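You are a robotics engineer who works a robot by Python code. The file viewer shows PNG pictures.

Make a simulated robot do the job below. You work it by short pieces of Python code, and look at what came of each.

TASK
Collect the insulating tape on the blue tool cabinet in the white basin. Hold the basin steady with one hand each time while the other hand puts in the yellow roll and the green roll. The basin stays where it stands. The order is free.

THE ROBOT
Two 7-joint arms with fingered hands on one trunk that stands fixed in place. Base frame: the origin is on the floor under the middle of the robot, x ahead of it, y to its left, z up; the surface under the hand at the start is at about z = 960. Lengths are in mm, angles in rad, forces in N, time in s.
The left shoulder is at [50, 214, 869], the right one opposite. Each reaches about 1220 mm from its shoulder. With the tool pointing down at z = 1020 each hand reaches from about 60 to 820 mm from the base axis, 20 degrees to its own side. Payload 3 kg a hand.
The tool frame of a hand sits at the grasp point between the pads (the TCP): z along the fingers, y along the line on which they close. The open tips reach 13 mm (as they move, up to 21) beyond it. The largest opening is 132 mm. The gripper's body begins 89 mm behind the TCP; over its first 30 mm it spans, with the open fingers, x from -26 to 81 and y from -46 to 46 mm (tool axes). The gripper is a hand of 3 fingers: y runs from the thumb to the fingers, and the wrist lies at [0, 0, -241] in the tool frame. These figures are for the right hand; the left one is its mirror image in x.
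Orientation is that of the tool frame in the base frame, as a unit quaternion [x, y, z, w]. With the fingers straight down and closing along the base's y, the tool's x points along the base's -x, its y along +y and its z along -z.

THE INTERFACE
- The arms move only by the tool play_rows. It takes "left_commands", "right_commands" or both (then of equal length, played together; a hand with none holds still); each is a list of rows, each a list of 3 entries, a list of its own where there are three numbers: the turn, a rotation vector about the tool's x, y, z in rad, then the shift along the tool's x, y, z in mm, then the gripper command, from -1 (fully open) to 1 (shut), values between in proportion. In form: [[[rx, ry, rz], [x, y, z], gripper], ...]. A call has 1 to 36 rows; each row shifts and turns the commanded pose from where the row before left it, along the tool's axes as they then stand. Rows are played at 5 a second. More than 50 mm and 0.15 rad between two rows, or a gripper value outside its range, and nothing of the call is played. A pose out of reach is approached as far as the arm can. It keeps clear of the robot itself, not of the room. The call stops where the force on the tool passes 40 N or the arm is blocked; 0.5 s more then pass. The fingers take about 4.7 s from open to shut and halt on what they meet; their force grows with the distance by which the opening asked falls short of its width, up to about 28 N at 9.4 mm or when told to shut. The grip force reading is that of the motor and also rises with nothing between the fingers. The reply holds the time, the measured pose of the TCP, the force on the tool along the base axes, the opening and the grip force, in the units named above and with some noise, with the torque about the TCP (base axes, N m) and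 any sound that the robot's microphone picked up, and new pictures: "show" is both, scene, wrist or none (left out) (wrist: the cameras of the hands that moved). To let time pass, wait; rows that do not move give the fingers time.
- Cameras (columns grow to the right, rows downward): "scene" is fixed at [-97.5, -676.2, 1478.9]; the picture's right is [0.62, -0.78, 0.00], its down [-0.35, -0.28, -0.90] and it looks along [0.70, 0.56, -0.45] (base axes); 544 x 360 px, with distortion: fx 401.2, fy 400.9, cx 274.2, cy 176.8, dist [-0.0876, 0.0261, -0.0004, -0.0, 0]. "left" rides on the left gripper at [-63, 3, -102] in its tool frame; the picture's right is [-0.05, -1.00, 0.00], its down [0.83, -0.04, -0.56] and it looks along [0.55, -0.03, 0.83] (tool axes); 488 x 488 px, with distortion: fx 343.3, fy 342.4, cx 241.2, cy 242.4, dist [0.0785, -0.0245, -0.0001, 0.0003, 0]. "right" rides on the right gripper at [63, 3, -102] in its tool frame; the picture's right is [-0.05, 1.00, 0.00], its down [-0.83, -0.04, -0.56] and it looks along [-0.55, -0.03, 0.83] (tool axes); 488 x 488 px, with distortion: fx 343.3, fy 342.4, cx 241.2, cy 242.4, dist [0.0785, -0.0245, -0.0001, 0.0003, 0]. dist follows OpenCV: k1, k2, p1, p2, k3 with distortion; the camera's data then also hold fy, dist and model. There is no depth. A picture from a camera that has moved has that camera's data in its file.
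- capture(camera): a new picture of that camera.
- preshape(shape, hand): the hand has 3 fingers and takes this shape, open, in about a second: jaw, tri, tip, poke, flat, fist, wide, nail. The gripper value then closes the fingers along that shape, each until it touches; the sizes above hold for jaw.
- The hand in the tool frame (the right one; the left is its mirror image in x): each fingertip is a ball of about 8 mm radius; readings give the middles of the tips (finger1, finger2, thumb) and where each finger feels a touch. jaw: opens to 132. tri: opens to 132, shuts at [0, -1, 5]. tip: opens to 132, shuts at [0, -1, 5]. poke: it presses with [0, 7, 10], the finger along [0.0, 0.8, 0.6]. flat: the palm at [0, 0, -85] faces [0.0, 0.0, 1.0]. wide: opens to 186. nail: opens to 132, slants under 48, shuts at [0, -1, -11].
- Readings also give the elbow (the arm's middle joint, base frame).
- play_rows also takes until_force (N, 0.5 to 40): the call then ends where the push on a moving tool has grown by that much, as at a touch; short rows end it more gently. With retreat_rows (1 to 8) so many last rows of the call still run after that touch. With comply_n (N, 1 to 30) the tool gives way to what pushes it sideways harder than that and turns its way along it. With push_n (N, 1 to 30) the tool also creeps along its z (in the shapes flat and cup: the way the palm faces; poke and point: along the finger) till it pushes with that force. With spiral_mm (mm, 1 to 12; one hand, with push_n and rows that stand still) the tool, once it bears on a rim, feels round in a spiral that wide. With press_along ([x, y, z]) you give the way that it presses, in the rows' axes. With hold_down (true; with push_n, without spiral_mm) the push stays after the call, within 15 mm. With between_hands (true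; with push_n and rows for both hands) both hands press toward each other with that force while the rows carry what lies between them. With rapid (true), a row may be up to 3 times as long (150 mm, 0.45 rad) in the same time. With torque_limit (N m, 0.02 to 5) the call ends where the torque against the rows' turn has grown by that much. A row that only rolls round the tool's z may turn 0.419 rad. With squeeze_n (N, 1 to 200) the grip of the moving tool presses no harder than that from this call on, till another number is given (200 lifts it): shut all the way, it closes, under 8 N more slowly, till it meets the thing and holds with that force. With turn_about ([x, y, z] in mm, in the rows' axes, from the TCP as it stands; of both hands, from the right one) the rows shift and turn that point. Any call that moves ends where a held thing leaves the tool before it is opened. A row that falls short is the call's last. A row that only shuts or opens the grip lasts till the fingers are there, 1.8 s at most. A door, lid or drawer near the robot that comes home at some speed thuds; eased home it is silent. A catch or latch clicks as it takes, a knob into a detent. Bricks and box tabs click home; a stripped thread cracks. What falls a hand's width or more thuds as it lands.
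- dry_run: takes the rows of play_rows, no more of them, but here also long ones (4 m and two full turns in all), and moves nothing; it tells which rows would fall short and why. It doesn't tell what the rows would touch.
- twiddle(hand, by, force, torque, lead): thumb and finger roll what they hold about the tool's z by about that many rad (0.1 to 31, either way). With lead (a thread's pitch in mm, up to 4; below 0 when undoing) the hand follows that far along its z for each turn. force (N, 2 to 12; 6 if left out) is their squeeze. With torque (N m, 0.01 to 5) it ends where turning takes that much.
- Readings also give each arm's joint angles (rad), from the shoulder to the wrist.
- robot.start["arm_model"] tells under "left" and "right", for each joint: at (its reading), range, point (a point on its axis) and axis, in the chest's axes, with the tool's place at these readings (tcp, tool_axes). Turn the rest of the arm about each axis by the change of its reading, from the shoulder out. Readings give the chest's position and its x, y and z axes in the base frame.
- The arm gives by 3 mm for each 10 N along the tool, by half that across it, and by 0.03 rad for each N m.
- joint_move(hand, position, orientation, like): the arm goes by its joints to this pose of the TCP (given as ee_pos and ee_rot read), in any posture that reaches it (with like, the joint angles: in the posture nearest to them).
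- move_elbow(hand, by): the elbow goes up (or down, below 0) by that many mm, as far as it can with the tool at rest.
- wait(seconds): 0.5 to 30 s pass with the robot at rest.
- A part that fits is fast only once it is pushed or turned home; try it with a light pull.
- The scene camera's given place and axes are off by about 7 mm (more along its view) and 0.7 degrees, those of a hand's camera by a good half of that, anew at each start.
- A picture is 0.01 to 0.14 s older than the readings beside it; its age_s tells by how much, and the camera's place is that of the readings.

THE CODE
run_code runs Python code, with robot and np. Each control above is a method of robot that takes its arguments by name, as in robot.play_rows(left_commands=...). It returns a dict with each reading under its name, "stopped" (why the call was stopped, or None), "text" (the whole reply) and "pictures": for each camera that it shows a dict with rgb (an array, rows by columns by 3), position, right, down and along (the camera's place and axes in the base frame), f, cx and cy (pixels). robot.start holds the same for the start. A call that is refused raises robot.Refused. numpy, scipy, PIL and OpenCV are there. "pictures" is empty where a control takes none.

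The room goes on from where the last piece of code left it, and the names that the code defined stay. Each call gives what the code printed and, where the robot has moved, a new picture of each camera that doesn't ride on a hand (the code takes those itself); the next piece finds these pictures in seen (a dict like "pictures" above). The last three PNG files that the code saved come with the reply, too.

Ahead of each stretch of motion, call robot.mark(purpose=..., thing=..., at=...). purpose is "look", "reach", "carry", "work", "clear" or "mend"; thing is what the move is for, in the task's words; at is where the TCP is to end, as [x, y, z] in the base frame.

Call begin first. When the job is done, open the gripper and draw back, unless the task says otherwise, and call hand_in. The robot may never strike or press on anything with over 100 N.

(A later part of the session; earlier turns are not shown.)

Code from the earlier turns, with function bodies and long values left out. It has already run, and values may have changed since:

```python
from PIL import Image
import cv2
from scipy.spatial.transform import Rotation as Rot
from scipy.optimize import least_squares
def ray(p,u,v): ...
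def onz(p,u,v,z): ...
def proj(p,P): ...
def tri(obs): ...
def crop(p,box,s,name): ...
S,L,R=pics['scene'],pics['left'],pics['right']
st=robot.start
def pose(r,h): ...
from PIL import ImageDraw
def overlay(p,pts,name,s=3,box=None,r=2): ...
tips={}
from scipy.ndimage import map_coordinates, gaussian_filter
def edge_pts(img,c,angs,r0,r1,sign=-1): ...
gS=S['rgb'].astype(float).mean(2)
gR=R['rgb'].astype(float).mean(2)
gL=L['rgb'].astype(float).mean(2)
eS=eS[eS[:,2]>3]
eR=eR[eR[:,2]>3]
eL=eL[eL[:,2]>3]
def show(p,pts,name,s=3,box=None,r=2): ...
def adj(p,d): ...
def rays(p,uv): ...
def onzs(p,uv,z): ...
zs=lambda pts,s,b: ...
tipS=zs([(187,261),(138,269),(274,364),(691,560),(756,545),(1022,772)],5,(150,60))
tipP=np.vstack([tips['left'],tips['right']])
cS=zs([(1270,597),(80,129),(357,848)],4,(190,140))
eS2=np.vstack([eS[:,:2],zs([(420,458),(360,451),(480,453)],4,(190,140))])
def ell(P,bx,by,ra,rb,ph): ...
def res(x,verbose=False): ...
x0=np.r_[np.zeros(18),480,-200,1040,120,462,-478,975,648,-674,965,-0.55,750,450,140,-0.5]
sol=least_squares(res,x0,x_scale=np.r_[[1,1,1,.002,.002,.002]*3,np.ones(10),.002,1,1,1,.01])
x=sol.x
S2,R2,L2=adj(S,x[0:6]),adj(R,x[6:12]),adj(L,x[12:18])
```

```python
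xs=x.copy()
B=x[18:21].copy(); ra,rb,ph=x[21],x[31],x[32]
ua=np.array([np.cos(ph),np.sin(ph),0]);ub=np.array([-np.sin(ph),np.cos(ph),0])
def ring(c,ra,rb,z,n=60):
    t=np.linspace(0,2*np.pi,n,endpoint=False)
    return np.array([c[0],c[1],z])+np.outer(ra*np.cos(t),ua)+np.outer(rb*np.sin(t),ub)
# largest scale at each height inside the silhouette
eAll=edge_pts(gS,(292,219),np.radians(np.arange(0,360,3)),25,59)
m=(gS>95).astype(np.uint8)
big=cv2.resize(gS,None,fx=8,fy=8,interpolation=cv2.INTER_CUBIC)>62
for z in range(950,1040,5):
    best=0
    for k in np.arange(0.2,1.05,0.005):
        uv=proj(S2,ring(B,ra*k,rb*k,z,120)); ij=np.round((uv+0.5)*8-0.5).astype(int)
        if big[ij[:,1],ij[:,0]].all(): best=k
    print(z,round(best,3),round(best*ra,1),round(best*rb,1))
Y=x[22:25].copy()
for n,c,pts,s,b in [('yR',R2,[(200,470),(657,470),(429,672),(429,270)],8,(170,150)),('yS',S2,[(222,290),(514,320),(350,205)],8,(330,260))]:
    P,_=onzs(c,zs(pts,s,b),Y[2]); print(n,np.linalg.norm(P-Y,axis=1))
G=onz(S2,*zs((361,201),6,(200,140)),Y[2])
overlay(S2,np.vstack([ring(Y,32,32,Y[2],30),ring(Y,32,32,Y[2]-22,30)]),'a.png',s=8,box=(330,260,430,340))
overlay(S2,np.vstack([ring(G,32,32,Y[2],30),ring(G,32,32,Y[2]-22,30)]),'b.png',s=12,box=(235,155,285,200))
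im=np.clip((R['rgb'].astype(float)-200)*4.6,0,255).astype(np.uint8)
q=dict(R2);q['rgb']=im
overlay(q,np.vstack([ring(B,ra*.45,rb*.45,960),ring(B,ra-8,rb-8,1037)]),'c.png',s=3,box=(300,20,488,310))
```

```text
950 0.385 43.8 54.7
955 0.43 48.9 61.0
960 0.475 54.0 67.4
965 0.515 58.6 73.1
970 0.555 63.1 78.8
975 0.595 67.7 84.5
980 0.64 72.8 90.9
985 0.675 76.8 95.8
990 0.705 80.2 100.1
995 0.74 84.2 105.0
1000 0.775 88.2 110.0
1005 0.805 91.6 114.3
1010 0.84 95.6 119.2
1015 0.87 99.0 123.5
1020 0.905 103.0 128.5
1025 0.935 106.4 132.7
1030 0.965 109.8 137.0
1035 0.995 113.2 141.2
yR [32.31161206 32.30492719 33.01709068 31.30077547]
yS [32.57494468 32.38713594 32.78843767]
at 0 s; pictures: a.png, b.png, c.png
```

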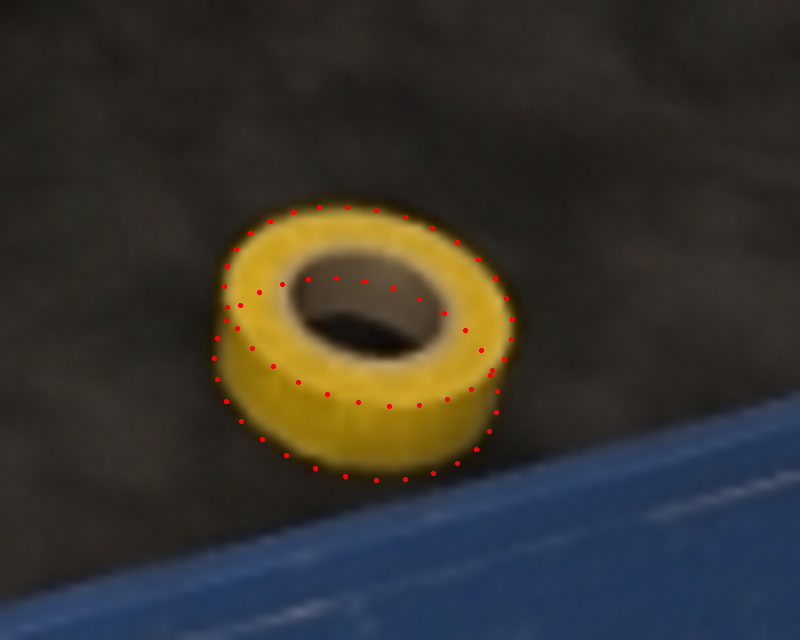

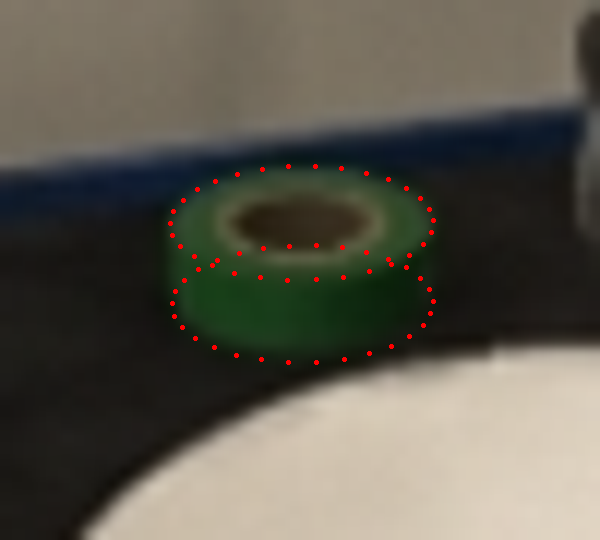

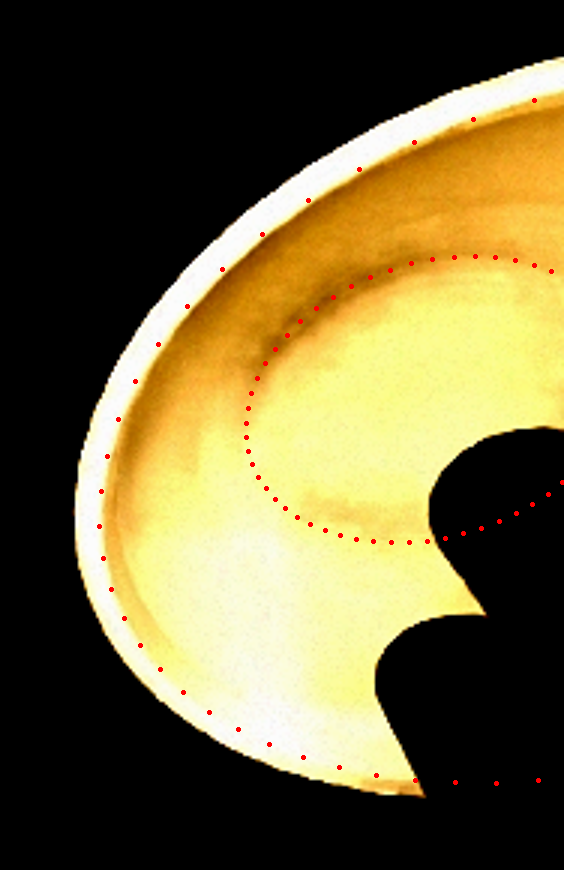

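```python
from scipy.spatial.transform import Slerp
Z=np.array([0,0,1.])
last=dict(st)
def gv(w): return float(np.clip(1-2*w/132,-1,1))
def ori(ydeg,tilt=0):
    # y axis heading ydeg; tilt>0: fingers point toward +heading
    h=np.array([np.cos(np.radians(ydeg)),np.sin(np.radians(ydeg)),0]);t=np.radians(tilt)
    z=h*np.sin(t)-Z*np.cos(t); y=h*np.cos(t)+Z*np.sin(t)
    return Rot.from_matrix(np.stack([np.cross(y,z),y,z],1))
def bez(ctrl,t):
    c=np.array(ctrl,float)
    while len(c)>1: c=c[:-1]*(1-t)+c[1:]*t
    return c[0]
def ease(n):
    t=np.arange(1,n+1)/n; return 0.35*t+0.65*(3*t**2-2*t**3)
def path(ctrl,Q0,Q1,n,r0=0,r1=1):
    tt=np.linspace(0,1,300); C=np.array([bez(ctrl,t) for t in tt]); d=np.r_[0,np.cumsum(np.linalg.norm(np.diff(C,axis=0),axis=1))]+tt*1e-6
    s=ease(n); P=np.stack([np.interp(s*d[-1],d,C[:,k]) for k in range(3)],1)
    sl=Slerp([0,1],Rot.concatenate([Q0,Q1]))
    return [(P[i],sl(float(np.clip((s[i]-r0)/(r1-r0),0,1)))) for i in range(n)]
def torows(P0,Q0,poses,g):
    rows=[]; gs=g if hasattr(g,'__len__') else [g]*len(poses)
    for (P,Q),gg in zip(poses,gs):
        rows.append([(Q0.inv()*Q).as_rotvec().tolist(),Q0.inv().apply(P-P0).tolist(),float(gg)]); P0,Q0=P,Q
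    return rows
def chk(rows): return max(np.linalg.norm(r[0]) for r in rows),max(np.linalg.norm(r[1]) for r in rows)
def play(**k):
    global last
    last=robot.play_rows(**k); print(last['text']); return last
hb=np.degrees(np.arctan2(ub[1],ub[0]))
QLh=ori(hb,-36); EL=B+138*ub
preL=EL-50*QLh.apply(Z)
QRy=ori(120); preR=np.array([Y[0],Y[1],1040.])
PL,QL=pose(last,'left');PR,QR=pose(last,'right')
n=11
rl=torows(PL,QL,path([PL,preL-60*QLh.apply(Z),preL],QL,QLh,n),gv(56))
rr=torows(PR,QR,path([PR,preR+70*Z,preR],QR,QRy,n),gv(90))
print(hb,preL,chk(rl),chk(rr))
print(robot.dry_run(left_commands=rl+[[[0,0,0],[0,0,65],0]],right_commands=rr+[[[0,0,0],[0,0,70],0]])['text'])
```

```text
52.3802517286697 [ 610.21816461 -103.797241   1077.5211924 ] (np.float64(0.08136251747852521), np.float64(30.18228326928584)) (np.float64(0.11087158495774736), np.float64(26.792694298310213))
every row is in reach
left fingertips at the last pose, as now bent (base frame): [[630.0, -97.0, 976.0], [611.0, -82.0, 976.0], [548.0, -184.0, 1065.0]]
right fingertips at the last pose, as now bent (base frame): [[405.0, -412.0, 966.0], [425.0, -400.0, 966.0], [489.0, -536.0, 967.0]]
at 0 s; pictures: scene
```

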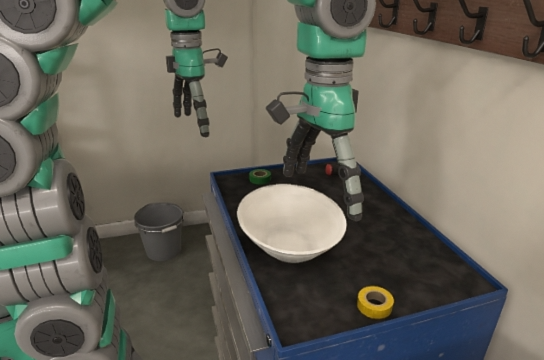

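```python
n=12
rl=torows(PL,QL,path([PL,preL-60*QLh.apply(Z),preL],QL,QLh,n),gv(56))
rr=torows(PR,QR,path([PR,preR+70*Z,preR],QR,QRy,n),gv(90))
robot.mark(purpose='reach',thing='white basin (left hand) and yellow roll (right hand)',at=preL.tolist())
r=play(left_commands=rl,right_commands=rr,show='both')
r1=r; p1=r['pictures']; print(p1.keys())
Sa,Ra,La=adj(p1['scene'],xs[0:6]),adj(p1['right'],xs[6:12]),adj(p1['left'],xs[12:18])
pts=np.vstack([ring(B,ra,rb,B[2],90),ring(Y,32.4,32.4,Y[2],24)])
overlay(Sa,pts,'a.png',s=2,r=1);overlay(Ra,ring(Y,32.4,32.4,Y[2],24),'b.png',s=2);overlay(La,ring(B,ra,rb,B[2],90)[5:50],'c.png',s=2)
```

```text
clock: 2.9
left_ee_pos: [608.1, -104.7, 1077.9]
left_ee_rot: [0.306, 0.901, -0.291, -0.102]
left_wrist_force: [0.0, 0.0, 0.2]
left_ft_torque: [-0.01, 0.0, -0.02]
left_grip_width: 55.1
left_grasp_force: 0.1
left_shape: jaw
left_fingertips: [[-12.1, 35.8, 5.4], [11.9, 36.3, 5.6], [0.2, -37.2, 4.6]]
left_joint angles: [-0.454, 0.288, 0.154, 0.122, 0.412, 0.668, 1.288]
left_elbow: [476.4, 119.5, 1328.7]
right_ee_pos: [452.6, -471.5, 1041.2]
right_ee_rot: [-0.259, 0.966, -0.001, 0.0]
right_wrist_force: [0.8, -0.9, 0.8]
right_ft_torque: [-0.01, 0.02, -0.05]
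right_grip_width: 87.9
right_grasp_force: 0.1
right_shape: jaw
right_fingertips: [[12.2, 53.3, 5.9], [-12.3, 52.8, 7.3], [-0.8, -53.4, 4.1]]
right_joint angles: [0.463, 0.072, 0.098, 0.403, -0.201, 0.438, -2.548]
right_elbow: [251.9, -369.9, 1434.6]
left joints allow a turn about the tool's z of: [4.189, -1.571]
right joints allow a turn about the tool's z of: [6.109, -0.698]
chest position: [-1.6, -0.6, 953.8]
chest axes: [[1.0, 0.0001, 0.0], [-0.0001, 1.0, 0.0], [0.0, 0.0, 1.0]]
dict_keys(['scene', 'right', 'left'])
at 3 s; pictures: scene, a.png, b.png, c.png
```

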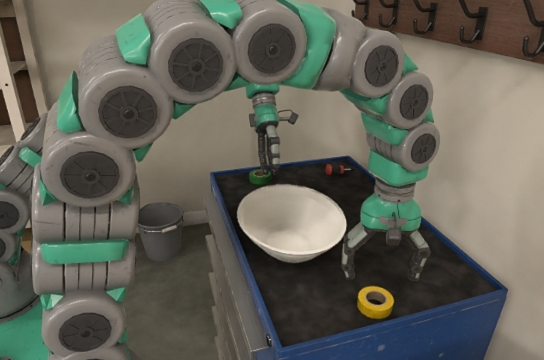

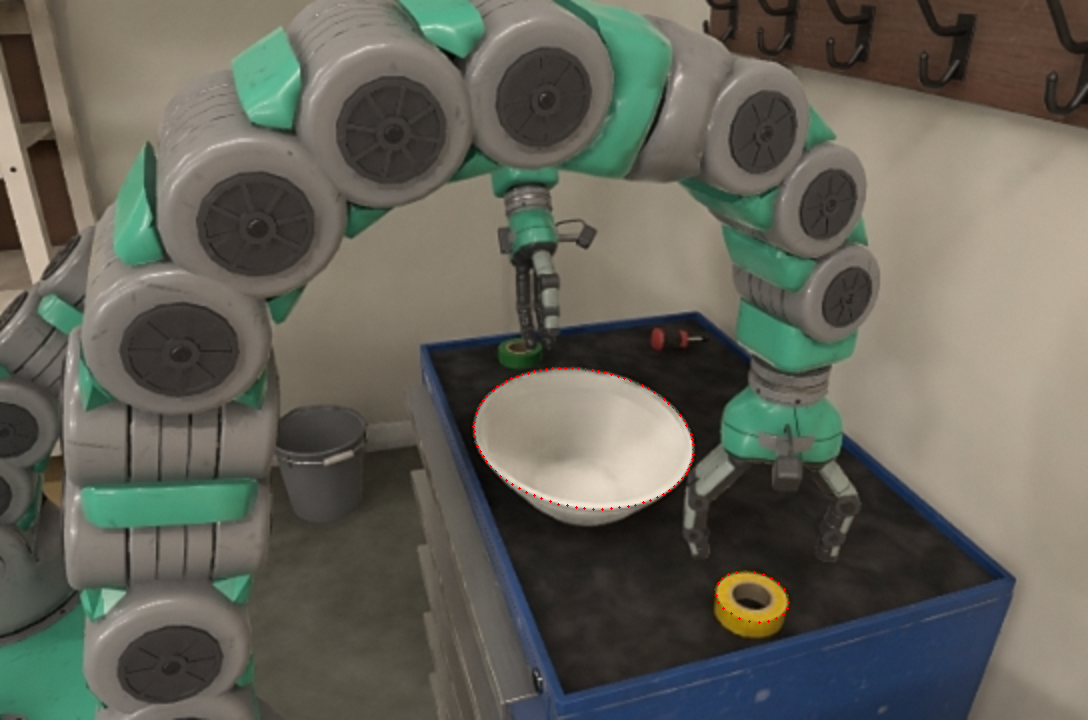

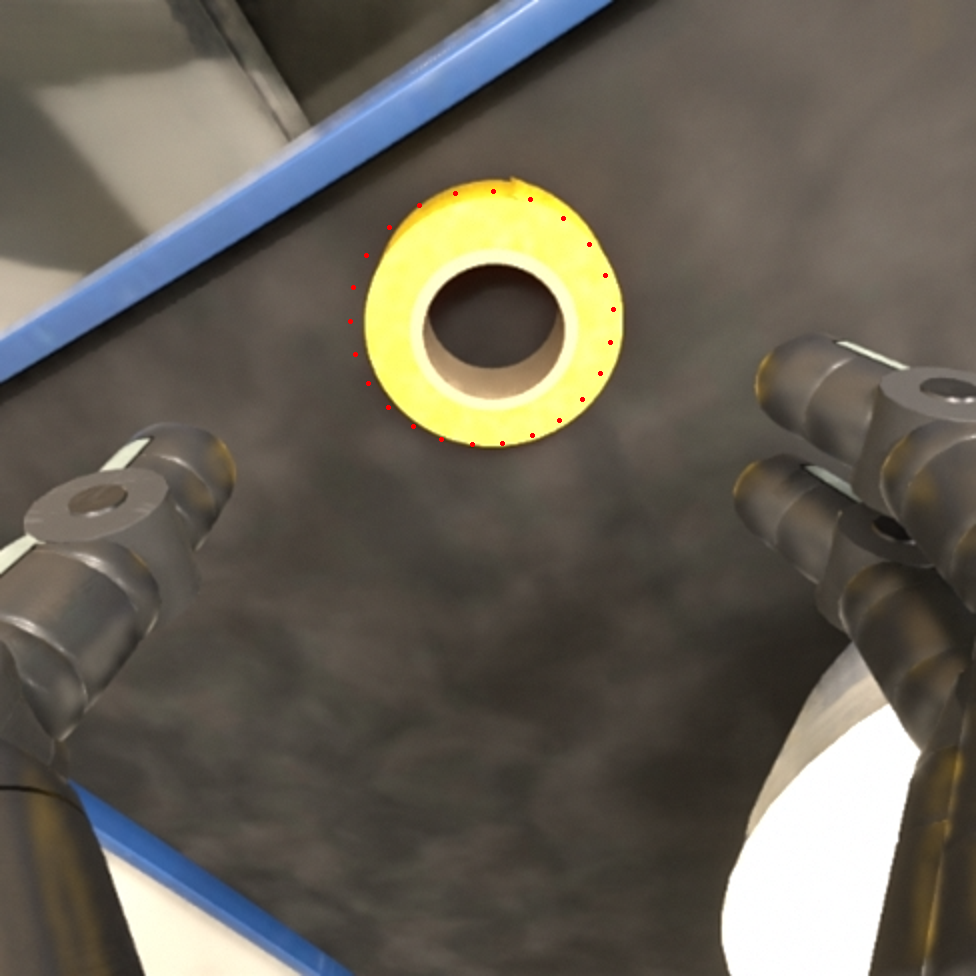

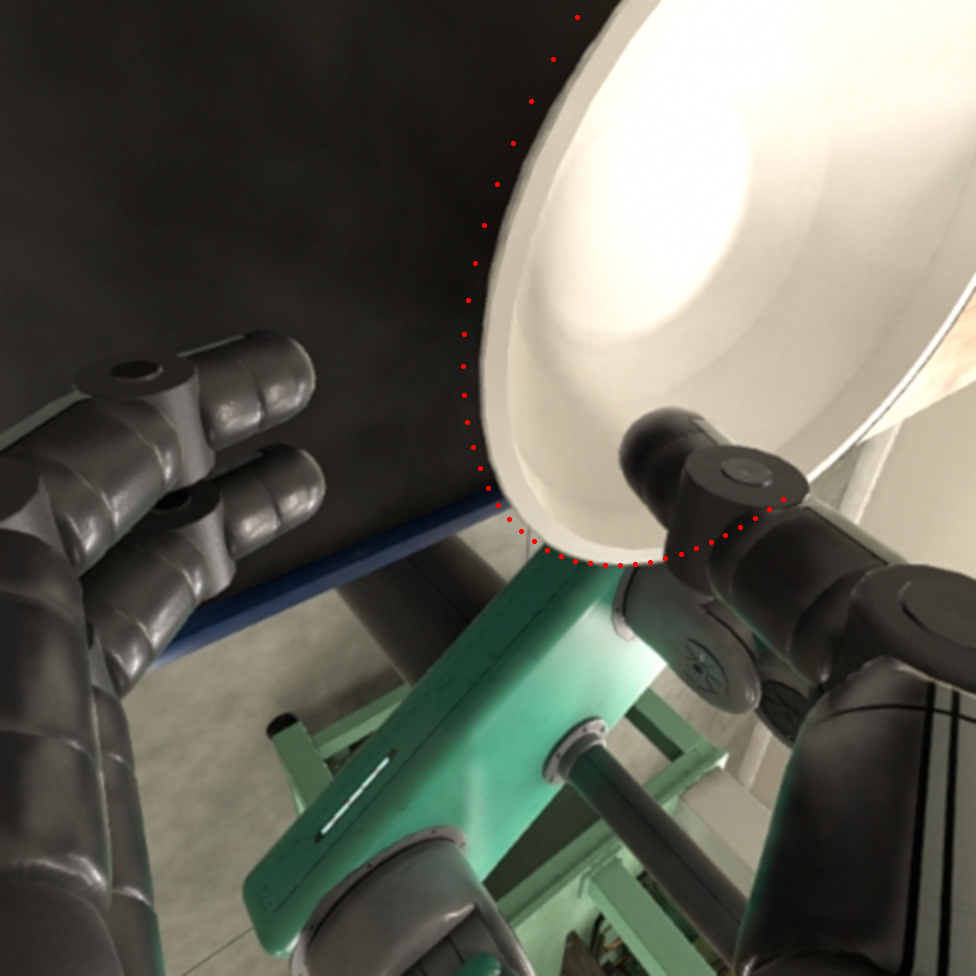

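```python
Lb=robot.capture(camera='left')['pictures']['left']; rr_=robot.capture(camera='right'); Rb=rr_['pictures']['right']
print({k:v for k,v in rr_.items() if 'ee_' in k}); print(Lb['position'],p1['left']['position'],Rb['position'],p1['right']['position'])
def snap(img,pts,c,w=5,sign=-1):
    out=[]
    for u,v in pts:
        a=np.arctan2(v-c[1],u-c[0]);r_=np.hypot(v-c[1],u-c[0]); e=edge_pts(img,c,[a],r_-w,r_+w,sign)
        if len(e): out.append(e[0])
    return np.array(out)
gLb=Lb['rgb'].astype(float).mean(2); gRb=Rb['rgb'].astype(float).mean(2)
eLb=snap(gLb,zs([(600,25),(570,70),(545,115),(520,170),(503,220),(490,270),(483,330),(481,390),(486,445),(500,490),(525,528),(560,553),(600,564),(650,562),(830,465),(900,395),(960,310)],2,(0,0)),(350,140),w=7)
eLb=eLb[:14]
eRb=snap(gRb,zs([(722,920),(728,880),(725,960)],2,(0,0)),(480,470))
eY=edge_pts(Rb['rgb'][:,:,0].astype(float),(247,162),np.radians(np.arange(-20,205,12)),52,75)
eY0=edge_pts(R['rgb'][:,:,0].astype(float),(223,208.5),np.radians(np.arange(0,185,15)),20,34)
res0=res
def res1(x,verbose=False):
    o=res0(x[:33],verbose); r,l=adj(Rb,x[6:12]),adj(Lb,x[12:18]); out={}
    for n,c,e in [('r',r,eRb),('l',l,eLb)]:
        P,sc=onzs(c,e,x[20]); out['rim2'+n]=ell(P,x[18],x[19],x[21],x[31],x[32])/np.maximum(sc*2,1.0)
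    P,sc=onzs(r,eY,x[24]); out['y2']=(np.hypot(P[:,0]-x[22],P[:,1]-x[23])-x[33])/sc/1
    P,sc=onzs(adj(R,x[6:12]),eY0,x[24]); out['y0']=(np.hypot(P[:,0]-x[22],P[:,1]-x[23])-x[33])/sc/1
    if verbose:
        for k,v in out.items(): print(k,np.round(v,1))
    return np.concatenate([o]+list(out.values()))
sol=least_squares(res1,np.r_[xs[:33],32.4],x_scale=np.r_[[1,1,1,.002,.002,.002]*3,np.ones(10),.002,1,1,1,.01,1]); x=sol.x
res1(x,True); print(np.round(x,3)); print(np.round(np.sqrt(np.diag(np.linalg.inv(sol.jac.T@sol.jac))),3))
tp={}
for h in ['left','right']:
    P,Q=pose(r1,h); tp[h]=P+Q.apply(r1[h+'_fingertips'])
overlay(adj(p1['scene'],x[:6]),np.vstack([tp['left'],tp['right']]),'a.png',s=5,box=(230,140,450,300))
overlay(adj(Rb,x[6:12]),tp['right'],'b.png',s=2)
overlay(adj(Lb,x[12:18]),tp['left'],'c.png',s=2)
```

```text
{}
[ 698.3  -91.8 1159.3] [ 698.3  -91.8 1159.3] [ 396.4 -499.  1142.9] [ 396.4 -499.  1142.9]
pr [-0.3 -2.2  1.3  0.3 -0.4 -0.4 -0.2 -1.1  0.6  0.4  0.9  0.1  0.8  0.3 -0.5  0.   0.2  0.3]
tips [ 0.3  0.5  0.1  0.5 -0.  -0.1 -0.   0.1  0.2  0.1  0.3 -0.8]
rims [-0.  -0.  -0.2 -0.2 -0.  -0.1 -0.1 -0.1  0.1 -0.  -0.2  0.  -0.2 -0.  -0.1 -0.2 -0.   0.2  0.2  0.2  0.2 -0.3 -0.2 -0.4  0.   0.2 -0.1  0.2  0.3
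 -0.2 -0.1 -0.1 -0.3 -0.2  0.   0.1 -0.   0.  -0.1  0.1  0.1  0.1  0.1  0.1  0.1  0.4 -0.5]
rimr [ 0.   0.2  0.   0.2  0.   0.2  0.2  0.2  0.1  0.   0.1  0.1 -0.   0.1  0.   0.   0.1 -0.  -0.1  0.1 -0.1  0.1 -0.2 -0.1 -0.1 -0.1 -0.  -0.1  0.1
  0.1 -0.1 -0.   0.1  0.  -0.1 -0.1  0.1  0.1 -0.   0.1  0.1  0.1 -0.1  0.1  0.1 -0.1  0. ]
riml [-0.3 -0.2 -0.1 -0.3 -0.1  0.  -0.1  0.1  0.2  0.1  0.2  0.2  0.2  0.2]
y [-0.2  0.1 -0.1  0.8]
c [ 0.2  0.1 -0.2  0.6 -0.6 -0.3  0.3 -0.4]
e [ 0.4 -0.4 -0.4 -0.1]
e2 [ 0.4 -0.5]
base [-0.1  0.2]
rim2r [-0.1 -0.1 -0.3]
rim2l [-1.  -0.5  0.4  0.8  0.8  0.5 -0.5 -0.4 -0.1  0.1 -0.6  0.2 -0.2  0.2]
y2 [-0.2 -0.1 -0.1  0.1  0.   0.1 -0.  -0.1 -0.1  0.2 -0.1  0.   0.   0.1  0.  -0.2 -0.  -0.1 -0.2]
y0 [ 0.1  0.   0.1  0.2  0.1  0.2 -0.1  0.1  0.2  0.3  0.4  0.3  0.1]
[  -1.852  -13.076   13.472    0.003   -0.004   -0.004   -0.711   -3.151    1.702    0.002    0.006    0.001    2.37     0.751   -1.618    0.
    0.001    0.002  503.941 -237.401 1039.899  112.215  449.309 -469.494  979.531  629.733 -656.778  972.456   -0.596  670.079  453.729  140.901
   -0.655   31.233]
[2.407 2.336 2.963 0.003 0.003 0.003 1.388 1.486 1.673 0.004 0.004 0.004 2.182 1.631 1.73  0.005 0.005 0.005 1.111 1.113 1.435 0.566 0.996 1.041
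 2.133 3.077 2.544 2.871 0.004 6.895 3.586 1.042 0.018 0.399]
at 3 s; pictures: a.png, b.png, c.png
```

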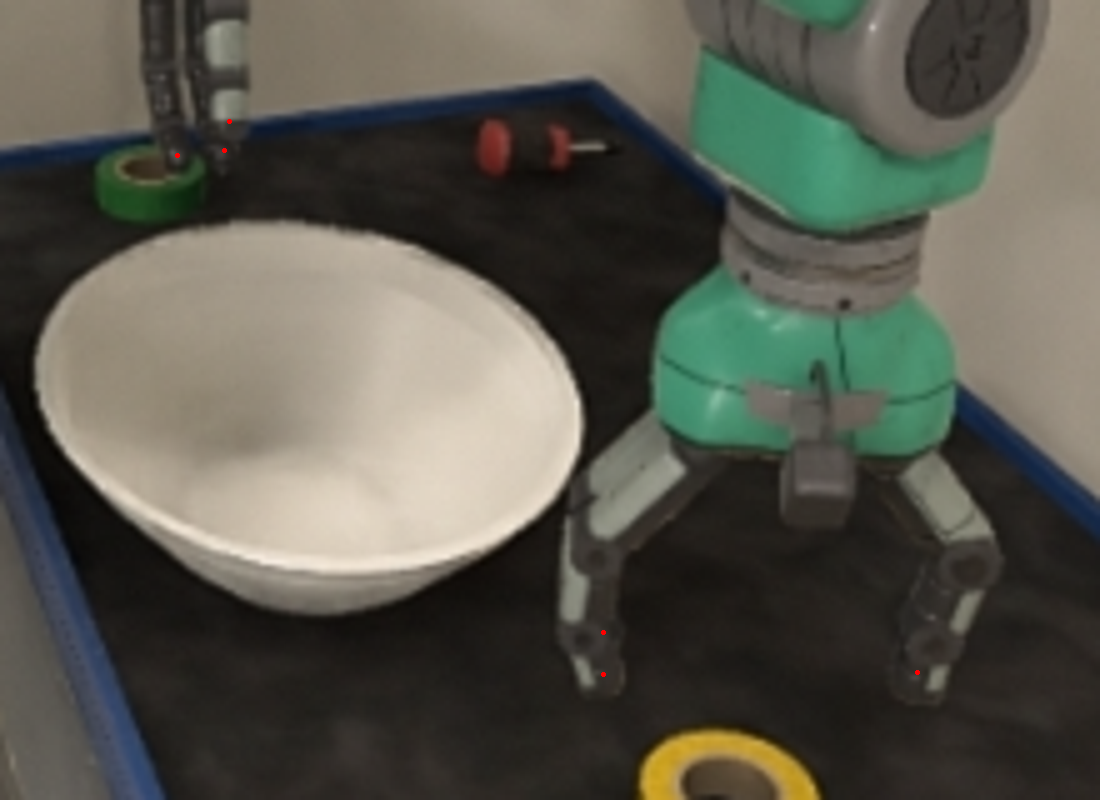

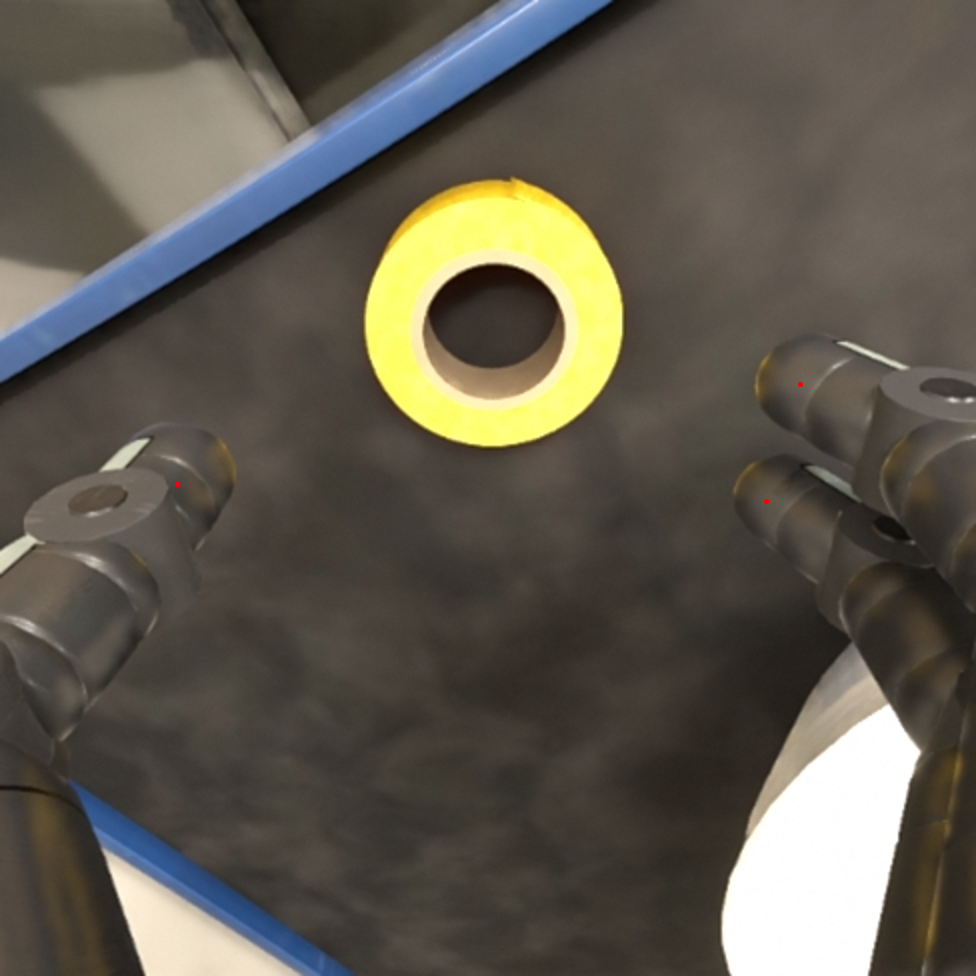

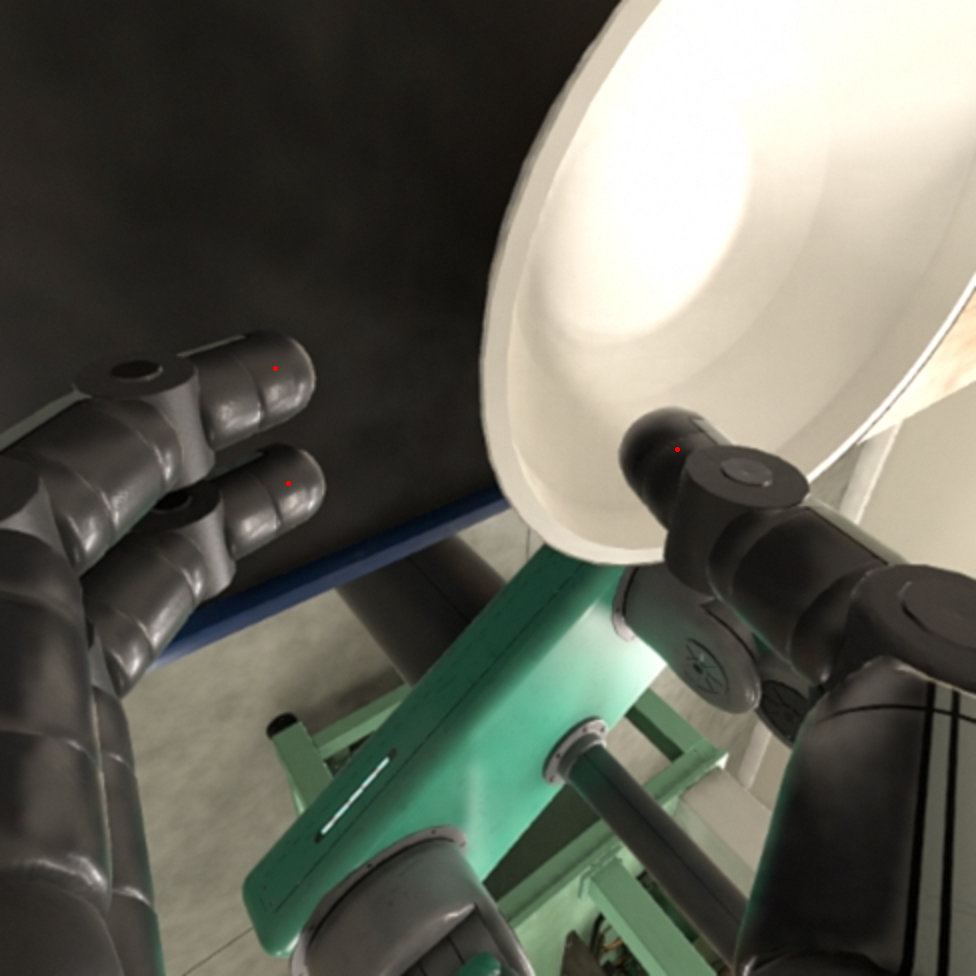

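```python
xs=x.copy()
B=x[18:21].copy(); ra,rb,ph=x[21],x[31],x[32]; Y=x[22:25].copy()
ua=np.array([np.cos(ph),np.sin(ph),0]);ub=np.array([-np.sin(ph),np.cos(ph),0]); hb=np.degrees(np.arctan2(ub[1],ub[0]))
S2=adj(S,x[:6]); G=onz(S2,*zs((361,201),6,(200,140)),Y[2]); print(G)
acc=np.mean([robot.capture(camera='left')['pictures']['left']['rgb'].astype(float) for i in range(5)],0)
g=acc[:,:,2]
gm=np.hypot(*np.gradient(gaussian_filter(g,1.0)))
q=adj(Lb,x[12:18]); q['rgb']=np.repeat(np.clip(gm*70,0,255).astype(np.uint8)[:,:,None],3,2)
crop(q,(230,0,488,300),4,'a.png')
q2=dict(q); q2['rgb']=np.clip((acc-140)*2.2,0,255).astype(np.uint8); crop(q2,(230,0,488,300),4,'b.png')
crop(Rb,(340,300,488,488),5,'c.png')
```

```text
[709.73096549  23.95457684 979.53123756]
at 3 s; pictures: a.png, b.png, c.png
```

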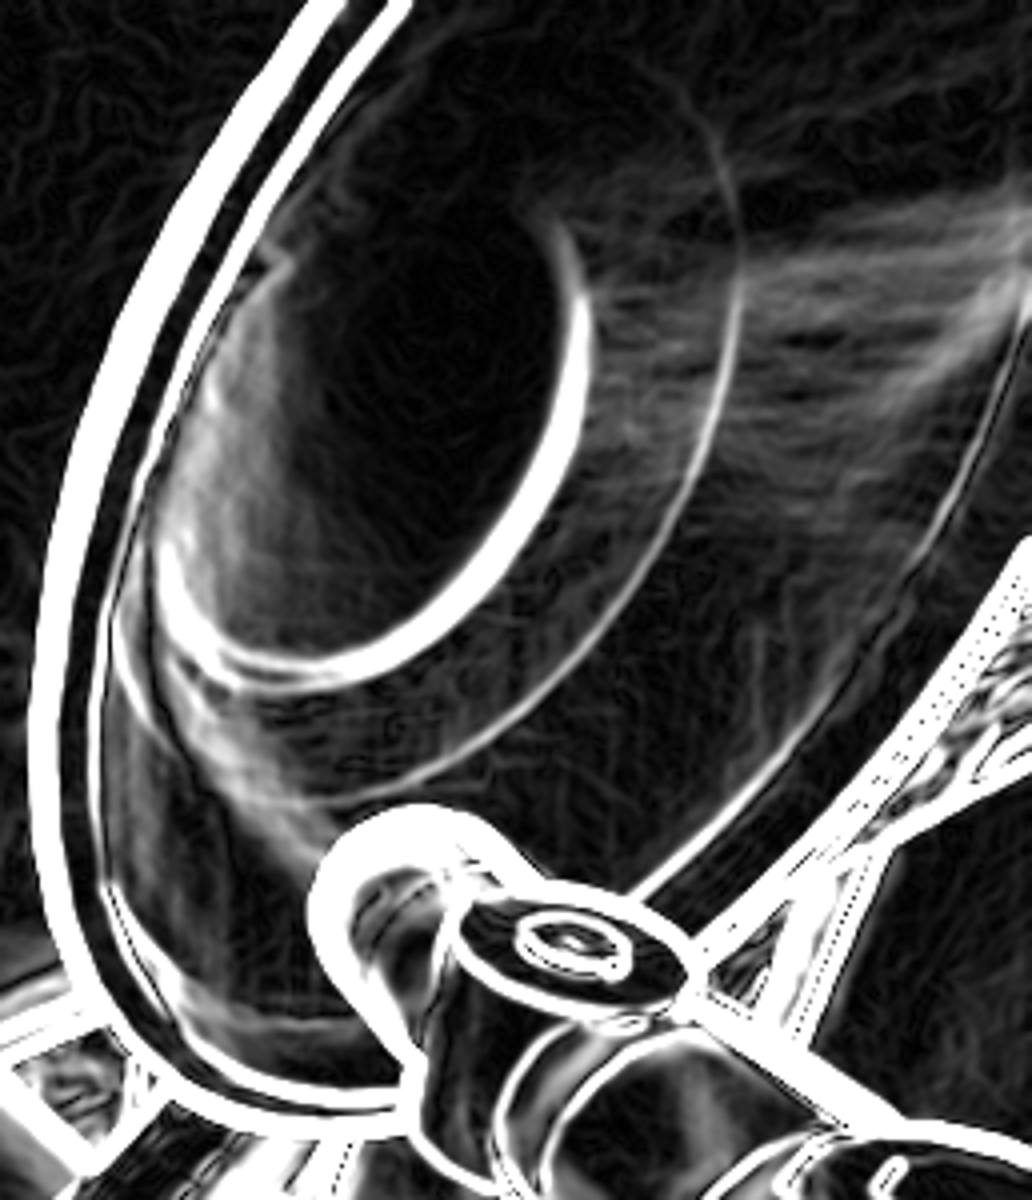

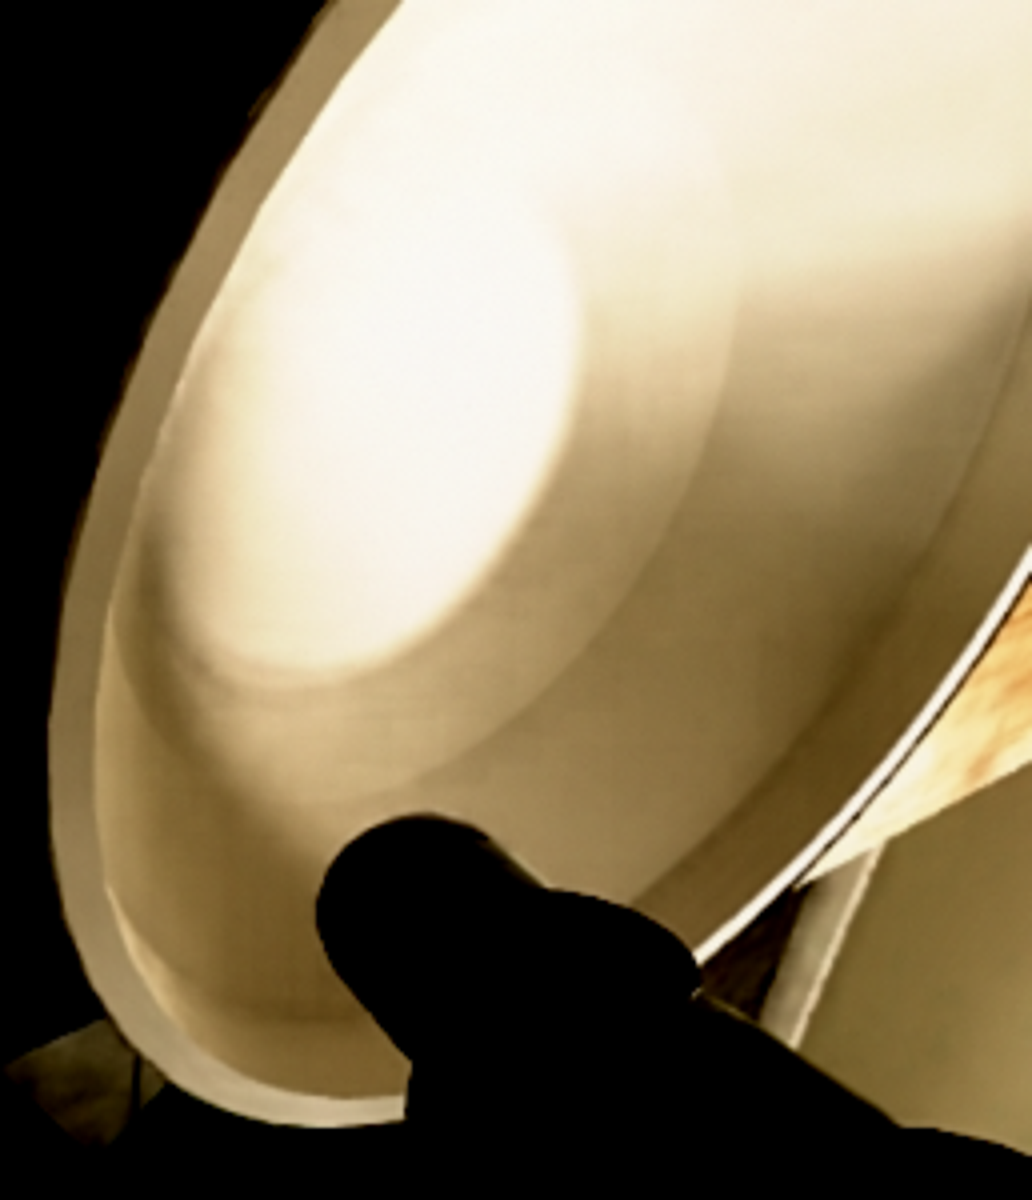

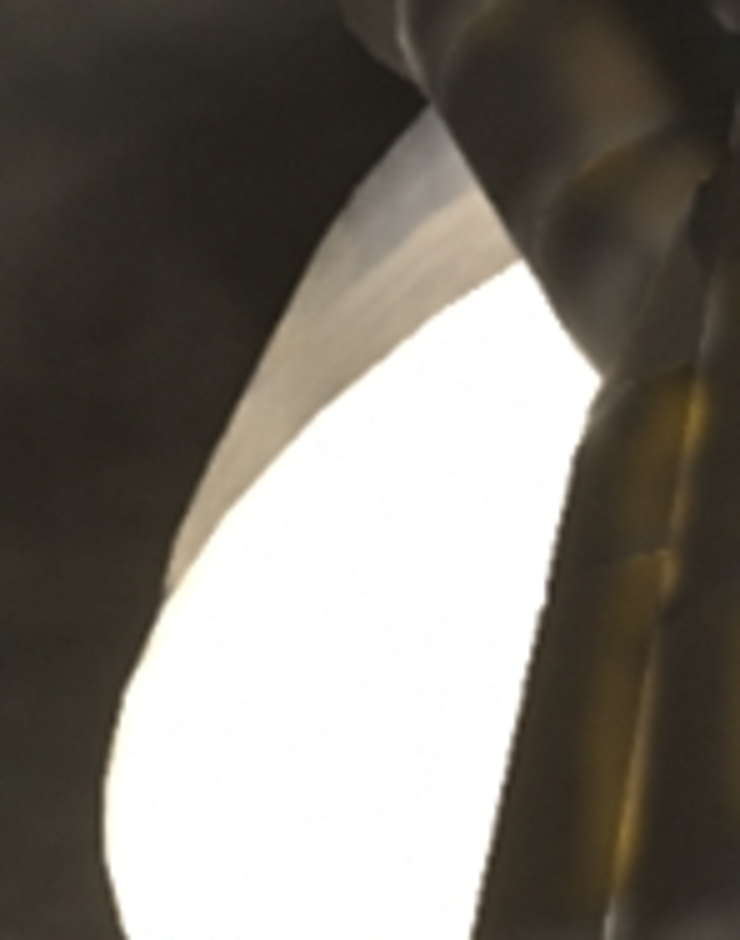

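```python
rings={'floor':[(565,250),(580,340),(560,450),(500,570),(420,635),(320,672),(230,665),(180,600),(172,530)],
'r1':[(680,95),(725,170),(740,270),(715,420),(670,530),(600,635),(500,728),(400,785),(310,803),(160,725),(122,640)],
'r2':[(1020,330),(975,450),(925,550),(830,700),(740,805),(640,895),(330,1022),(250,1022),(180,995)],
'lipin':[(400,3),(345,75),(265,200),(195,350),(150,470),(110,610),(95,780),(108,890),(190,1040),(270,1088),(370,1098)]}
for n,pp in rings.items():
    uv=zs(pp,4,(230,0))
    def f(v):
        P,sc=onzs(q,uv,v[1]); return ell(P,B[0],B[1],ra*v[0],rb*v[0],ph)
    s=least_squares(f,[0.7,1000],x_scale=[0.01,1]); print(n,np.round(s.x,3),np.round([ra*s.x[0],rb*s.x[0]],1),np.round(s.fun,1))
```

```text
floor [  0.421 966.935] [47.2 59.3] [-0.3 -1.2 -0.9  2.2 -0.3 -0.7  1.8  0.8 -1.3]
r1 [  0.608 985.223] [68.2 85.6] [-1.1 -0.7 -0.6 -0.5  0.5  0.9  0.1  0.6  0.7  0.   0.3]
r2 [   0.9   1022.691] [101.  126.8] [-1.1 -0.6 -0.4  1.2  1.   0.5 -1.5  0.3  0.7]
lipin [   0.941 1040.931] [105.6 132.6] [-0.3 -0.1  0.1 -0.4 -0.4  0.2  0.3  0.5  0.4  0.3 -0.5]
at 3 s; pictures: none, as the robot has not moved
```

```python
def bp(b,z,a=0): 
    P=B+b*ub+a*ua; P[2]=z; return P
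holdL=bp(129.5,1028.5); gY=np.array([Y[0],Y[1],978.])
PL,QL=pose(last,'left');PR,QR=pose(last,'right')
n=6
rl=torows(PL,QL,path([PL,holdL-25*QLh.apply(Z),holdL],QL,QLh,n),[gv(w) for w in [52,46,40,36,32,30]])
rr=torows(PR,QR,path([PR,gY+35*Z,gY],QR,QRy,n),gv(82))
robot.mark(purpose='reach',thing='white basin (left hand) and yellow roll (right hand)',at=holdL.tolist())
r=play(left_commands=rl,right_commands=rr,show='both'); print(holdL,gY)
def sv(r,cams=('left','right')):
    for c in cams:
        p=r['pictures'][c] if c in r['pictures'] else robot.capture(camera=c)['pictures'][c]
        r['pictures'][c]=p
        Image.fromarray(p['rgb']).resize((p['rgb'].shape[1]*2,p['rgb'].shape[0]*2),Image.LANCZOS).save(f'{c}.png')
sv(r)
```

```text
clock: 4.6
left_ee_pos: [584.6, -134.4, 1028.3]
left_ee_rot: [0.307, 0.899, -0.295, -0.098]
left_wrist_force: [0.5, 0.2, -0.7]
left_ft_torque: [-0.02, 0.0, 0.03]
left_grip_width: 27.4
left_grasp_force: 0.1
left_shape: jaw
left_fingertips: [[-11.5, 19.9, 4.1], [11.9, 20.0, 4.0], [-0.7, -19.7, 2.7]]
left_joint angles: [-0.468, 0.267, 0.138, 0.197, 0.401, 0.586, 1.232]
left_elbow: [469.4, 101.1, 1323.9]
right_ee_pos: [450.9, -469.2, 978.5]
right_ee_rot: [-0.258, 0.966, -0.002, 0.001]
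right_wrist_force: [0.1, 0.3, 0.5]
right_ft_torque: [-0.01, 0.05, 0.0]
right_grip_width: 80.9
right_grasp_force: 0.1
right_shape: jaw
right_fingertips: [[12.3, 49.5, 5.3], [-12.8, 48.8, 6.0], [0.1, -48.9, 3.8]]
right_joint angles: [0.482, 0.082, 0.103, 0.447, -0.223, 0.37, -2.524]
right_elbow: [264.6, -382.2, 1407.2]
left joints allow a turn about the tool's z of: [4.189, -1.745]
right joints allow a turn about the tool's z of: [6.109, -0.698]
chest position: [-1.6, -0.6, 953.8]
chest axes: [[1.0, 0.0, 0.0], [0.0, 1.0, 0.0], [0.0, 0.0, 1.0]]
[ 582.82440955 -134.69957773 1028.5       ] [ 449.30857352 -469.49438622  978.        ]
at 5 s; pictures: scene, left.png, right.png
```

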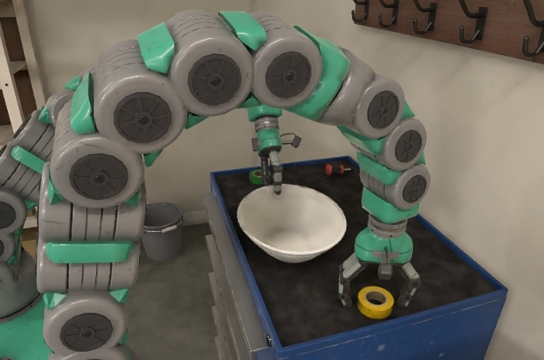

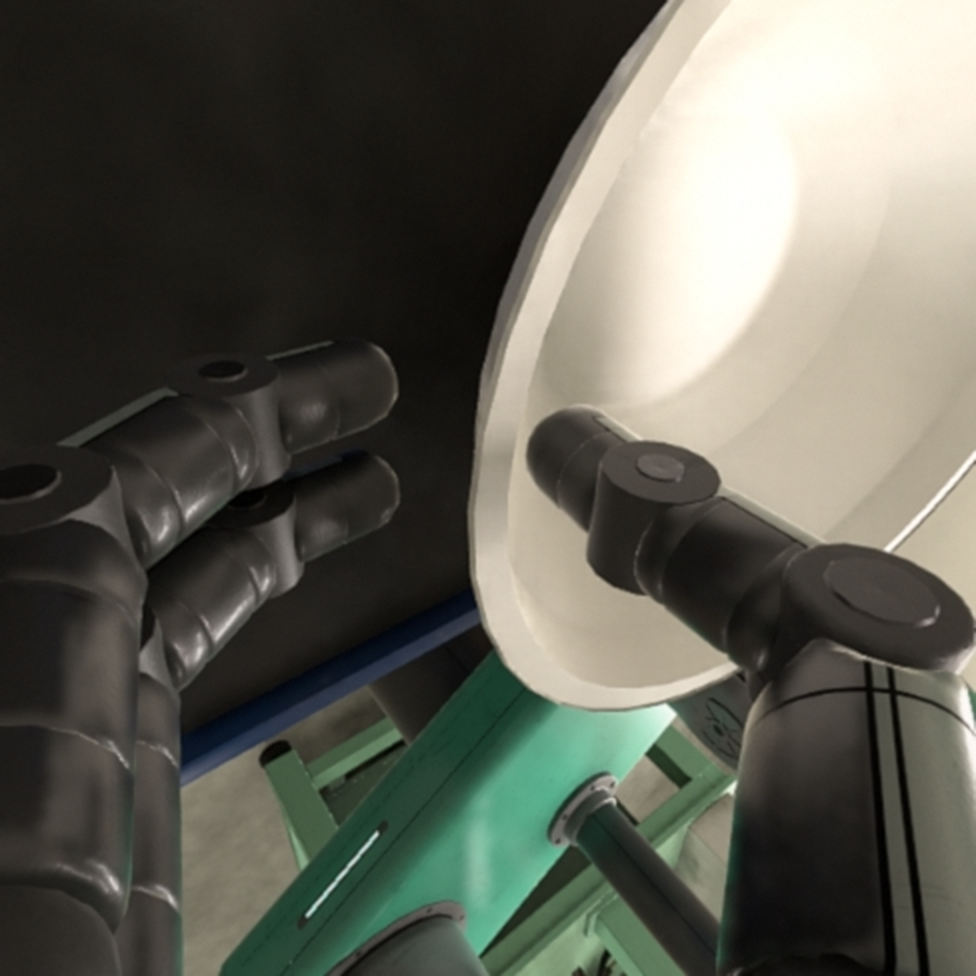

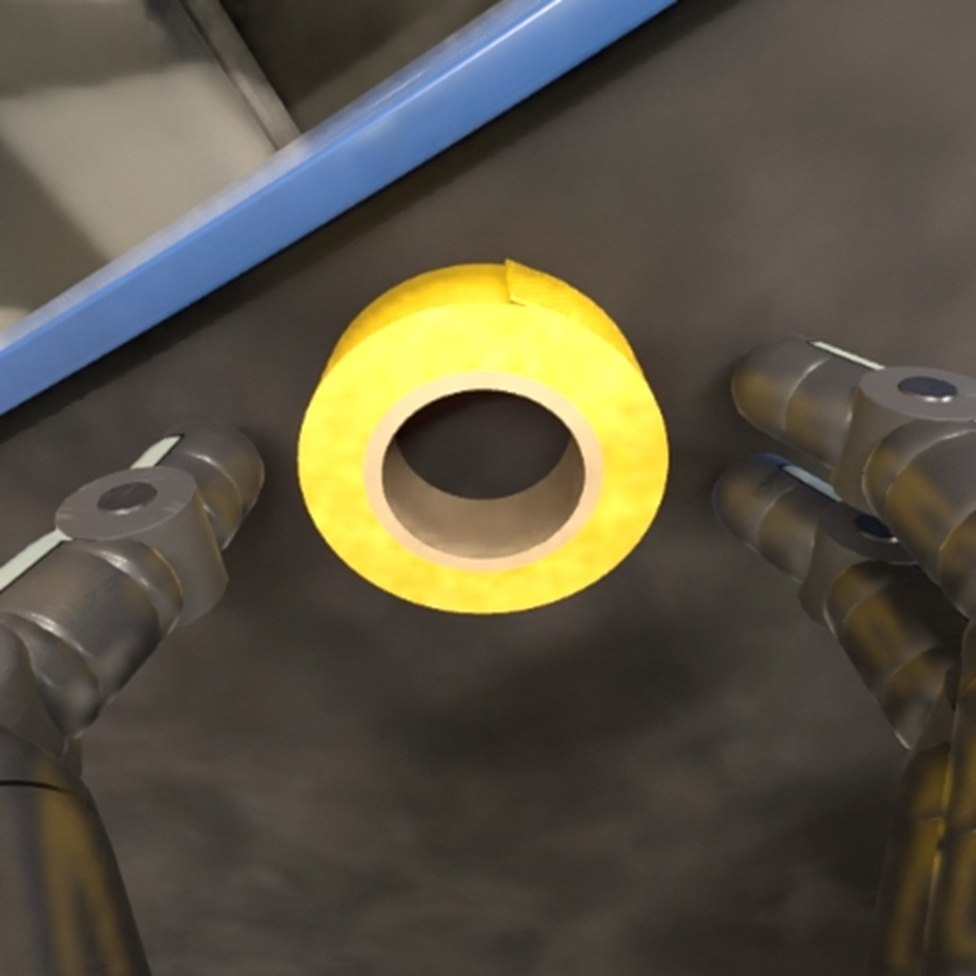

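```python
r2=r
robot.mark(purpose='reach',thing='white basin (left hand) and yellow roll (right hand)',at=holdL.tolist())
z3=[0,0,0]
r=play(left_commands=[[z3,[0,-2,0],1]]+[[z3,z3,1]]*4,right_commands=[[z3,[0,0.5,0.5],1]]+[[z3,z3,1]]*4,squeeze_n=10,show='both')
sv(r)
def basin_check(p,name='a.png'):
    overlay(adj(p,xs[:6]),ring(B,ra,rb,B[2],60),name,s=6,box=(215,150,375,280))
basin_check(r['pictures']['scene'])
```

```text
clock: 6.1
left_ee_pos: [583.6, -134.1, 1029.5]
left_ee_rot: [0.307, 0.899, -0.295, -0.098]
left_wrist_force: [0.6, 0.9, 0.2]
left_mean force: [-0.24, -0.18, 0.3]
left_ft_torque: [0.0, 0.04, 0.01]
left_grip_width: 1.4
left_grasp_force: 4.9
left_shape: jaw
left_fingertips: [[-12.0, 6.2, 4.9], [12.0, 5.8, 4.3], [0.6, -12.9, 4.2]]
left_joint angles: [-0.468, 0.267, 0.138, 0.197, 0.403, 0.586, 1.234]
left_elbow: [468.1, 100.5, 1326.1]
right_ee_pos: [447.4, -468.3, 978.3]
right_ee_rot: [-0.258, 0.966, -0.002, 0.001]
right_wrist_force: [-0.3, -0.1, 0.6]
right_mean force: [0.08, 0.09, -0.17]
right_ft_torque: [0.0, -0.02, -0.04]
right_grip_width: 56.8
right_grasp_force: 6.9
right_shape: jaw
right_fingertips: [[11.9, 33.9, 6.3], [-11.6, 35.8, 6.1], [-0.2, -39.2, 4.6]]
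right_touch: [[8.4, 28.2, 5.8], [-7.3, 29.1, 6.0], [1.1, -31.4, 3.8]]
right_joint angles: [0.483, 0.082, 0.103, 0.449, -0.225, 0.37, -2.524]
right_elbow: [263.5, -383.1, 1408.3]
left joints allow a turn about the tool's z of: [4.189, -1.745]
right joints allow a turn about the tool's z of: [6.109, -0.698]
chest position: [-1.6, -0.6, 953.8]
chest axes: [[1.0, 0.0, 0.0], [0.0, 1.0, 0.0], [0.0, 0.0, 1.0]]
at 6 s; pictures: scene, left.png, right.png, a.png
```

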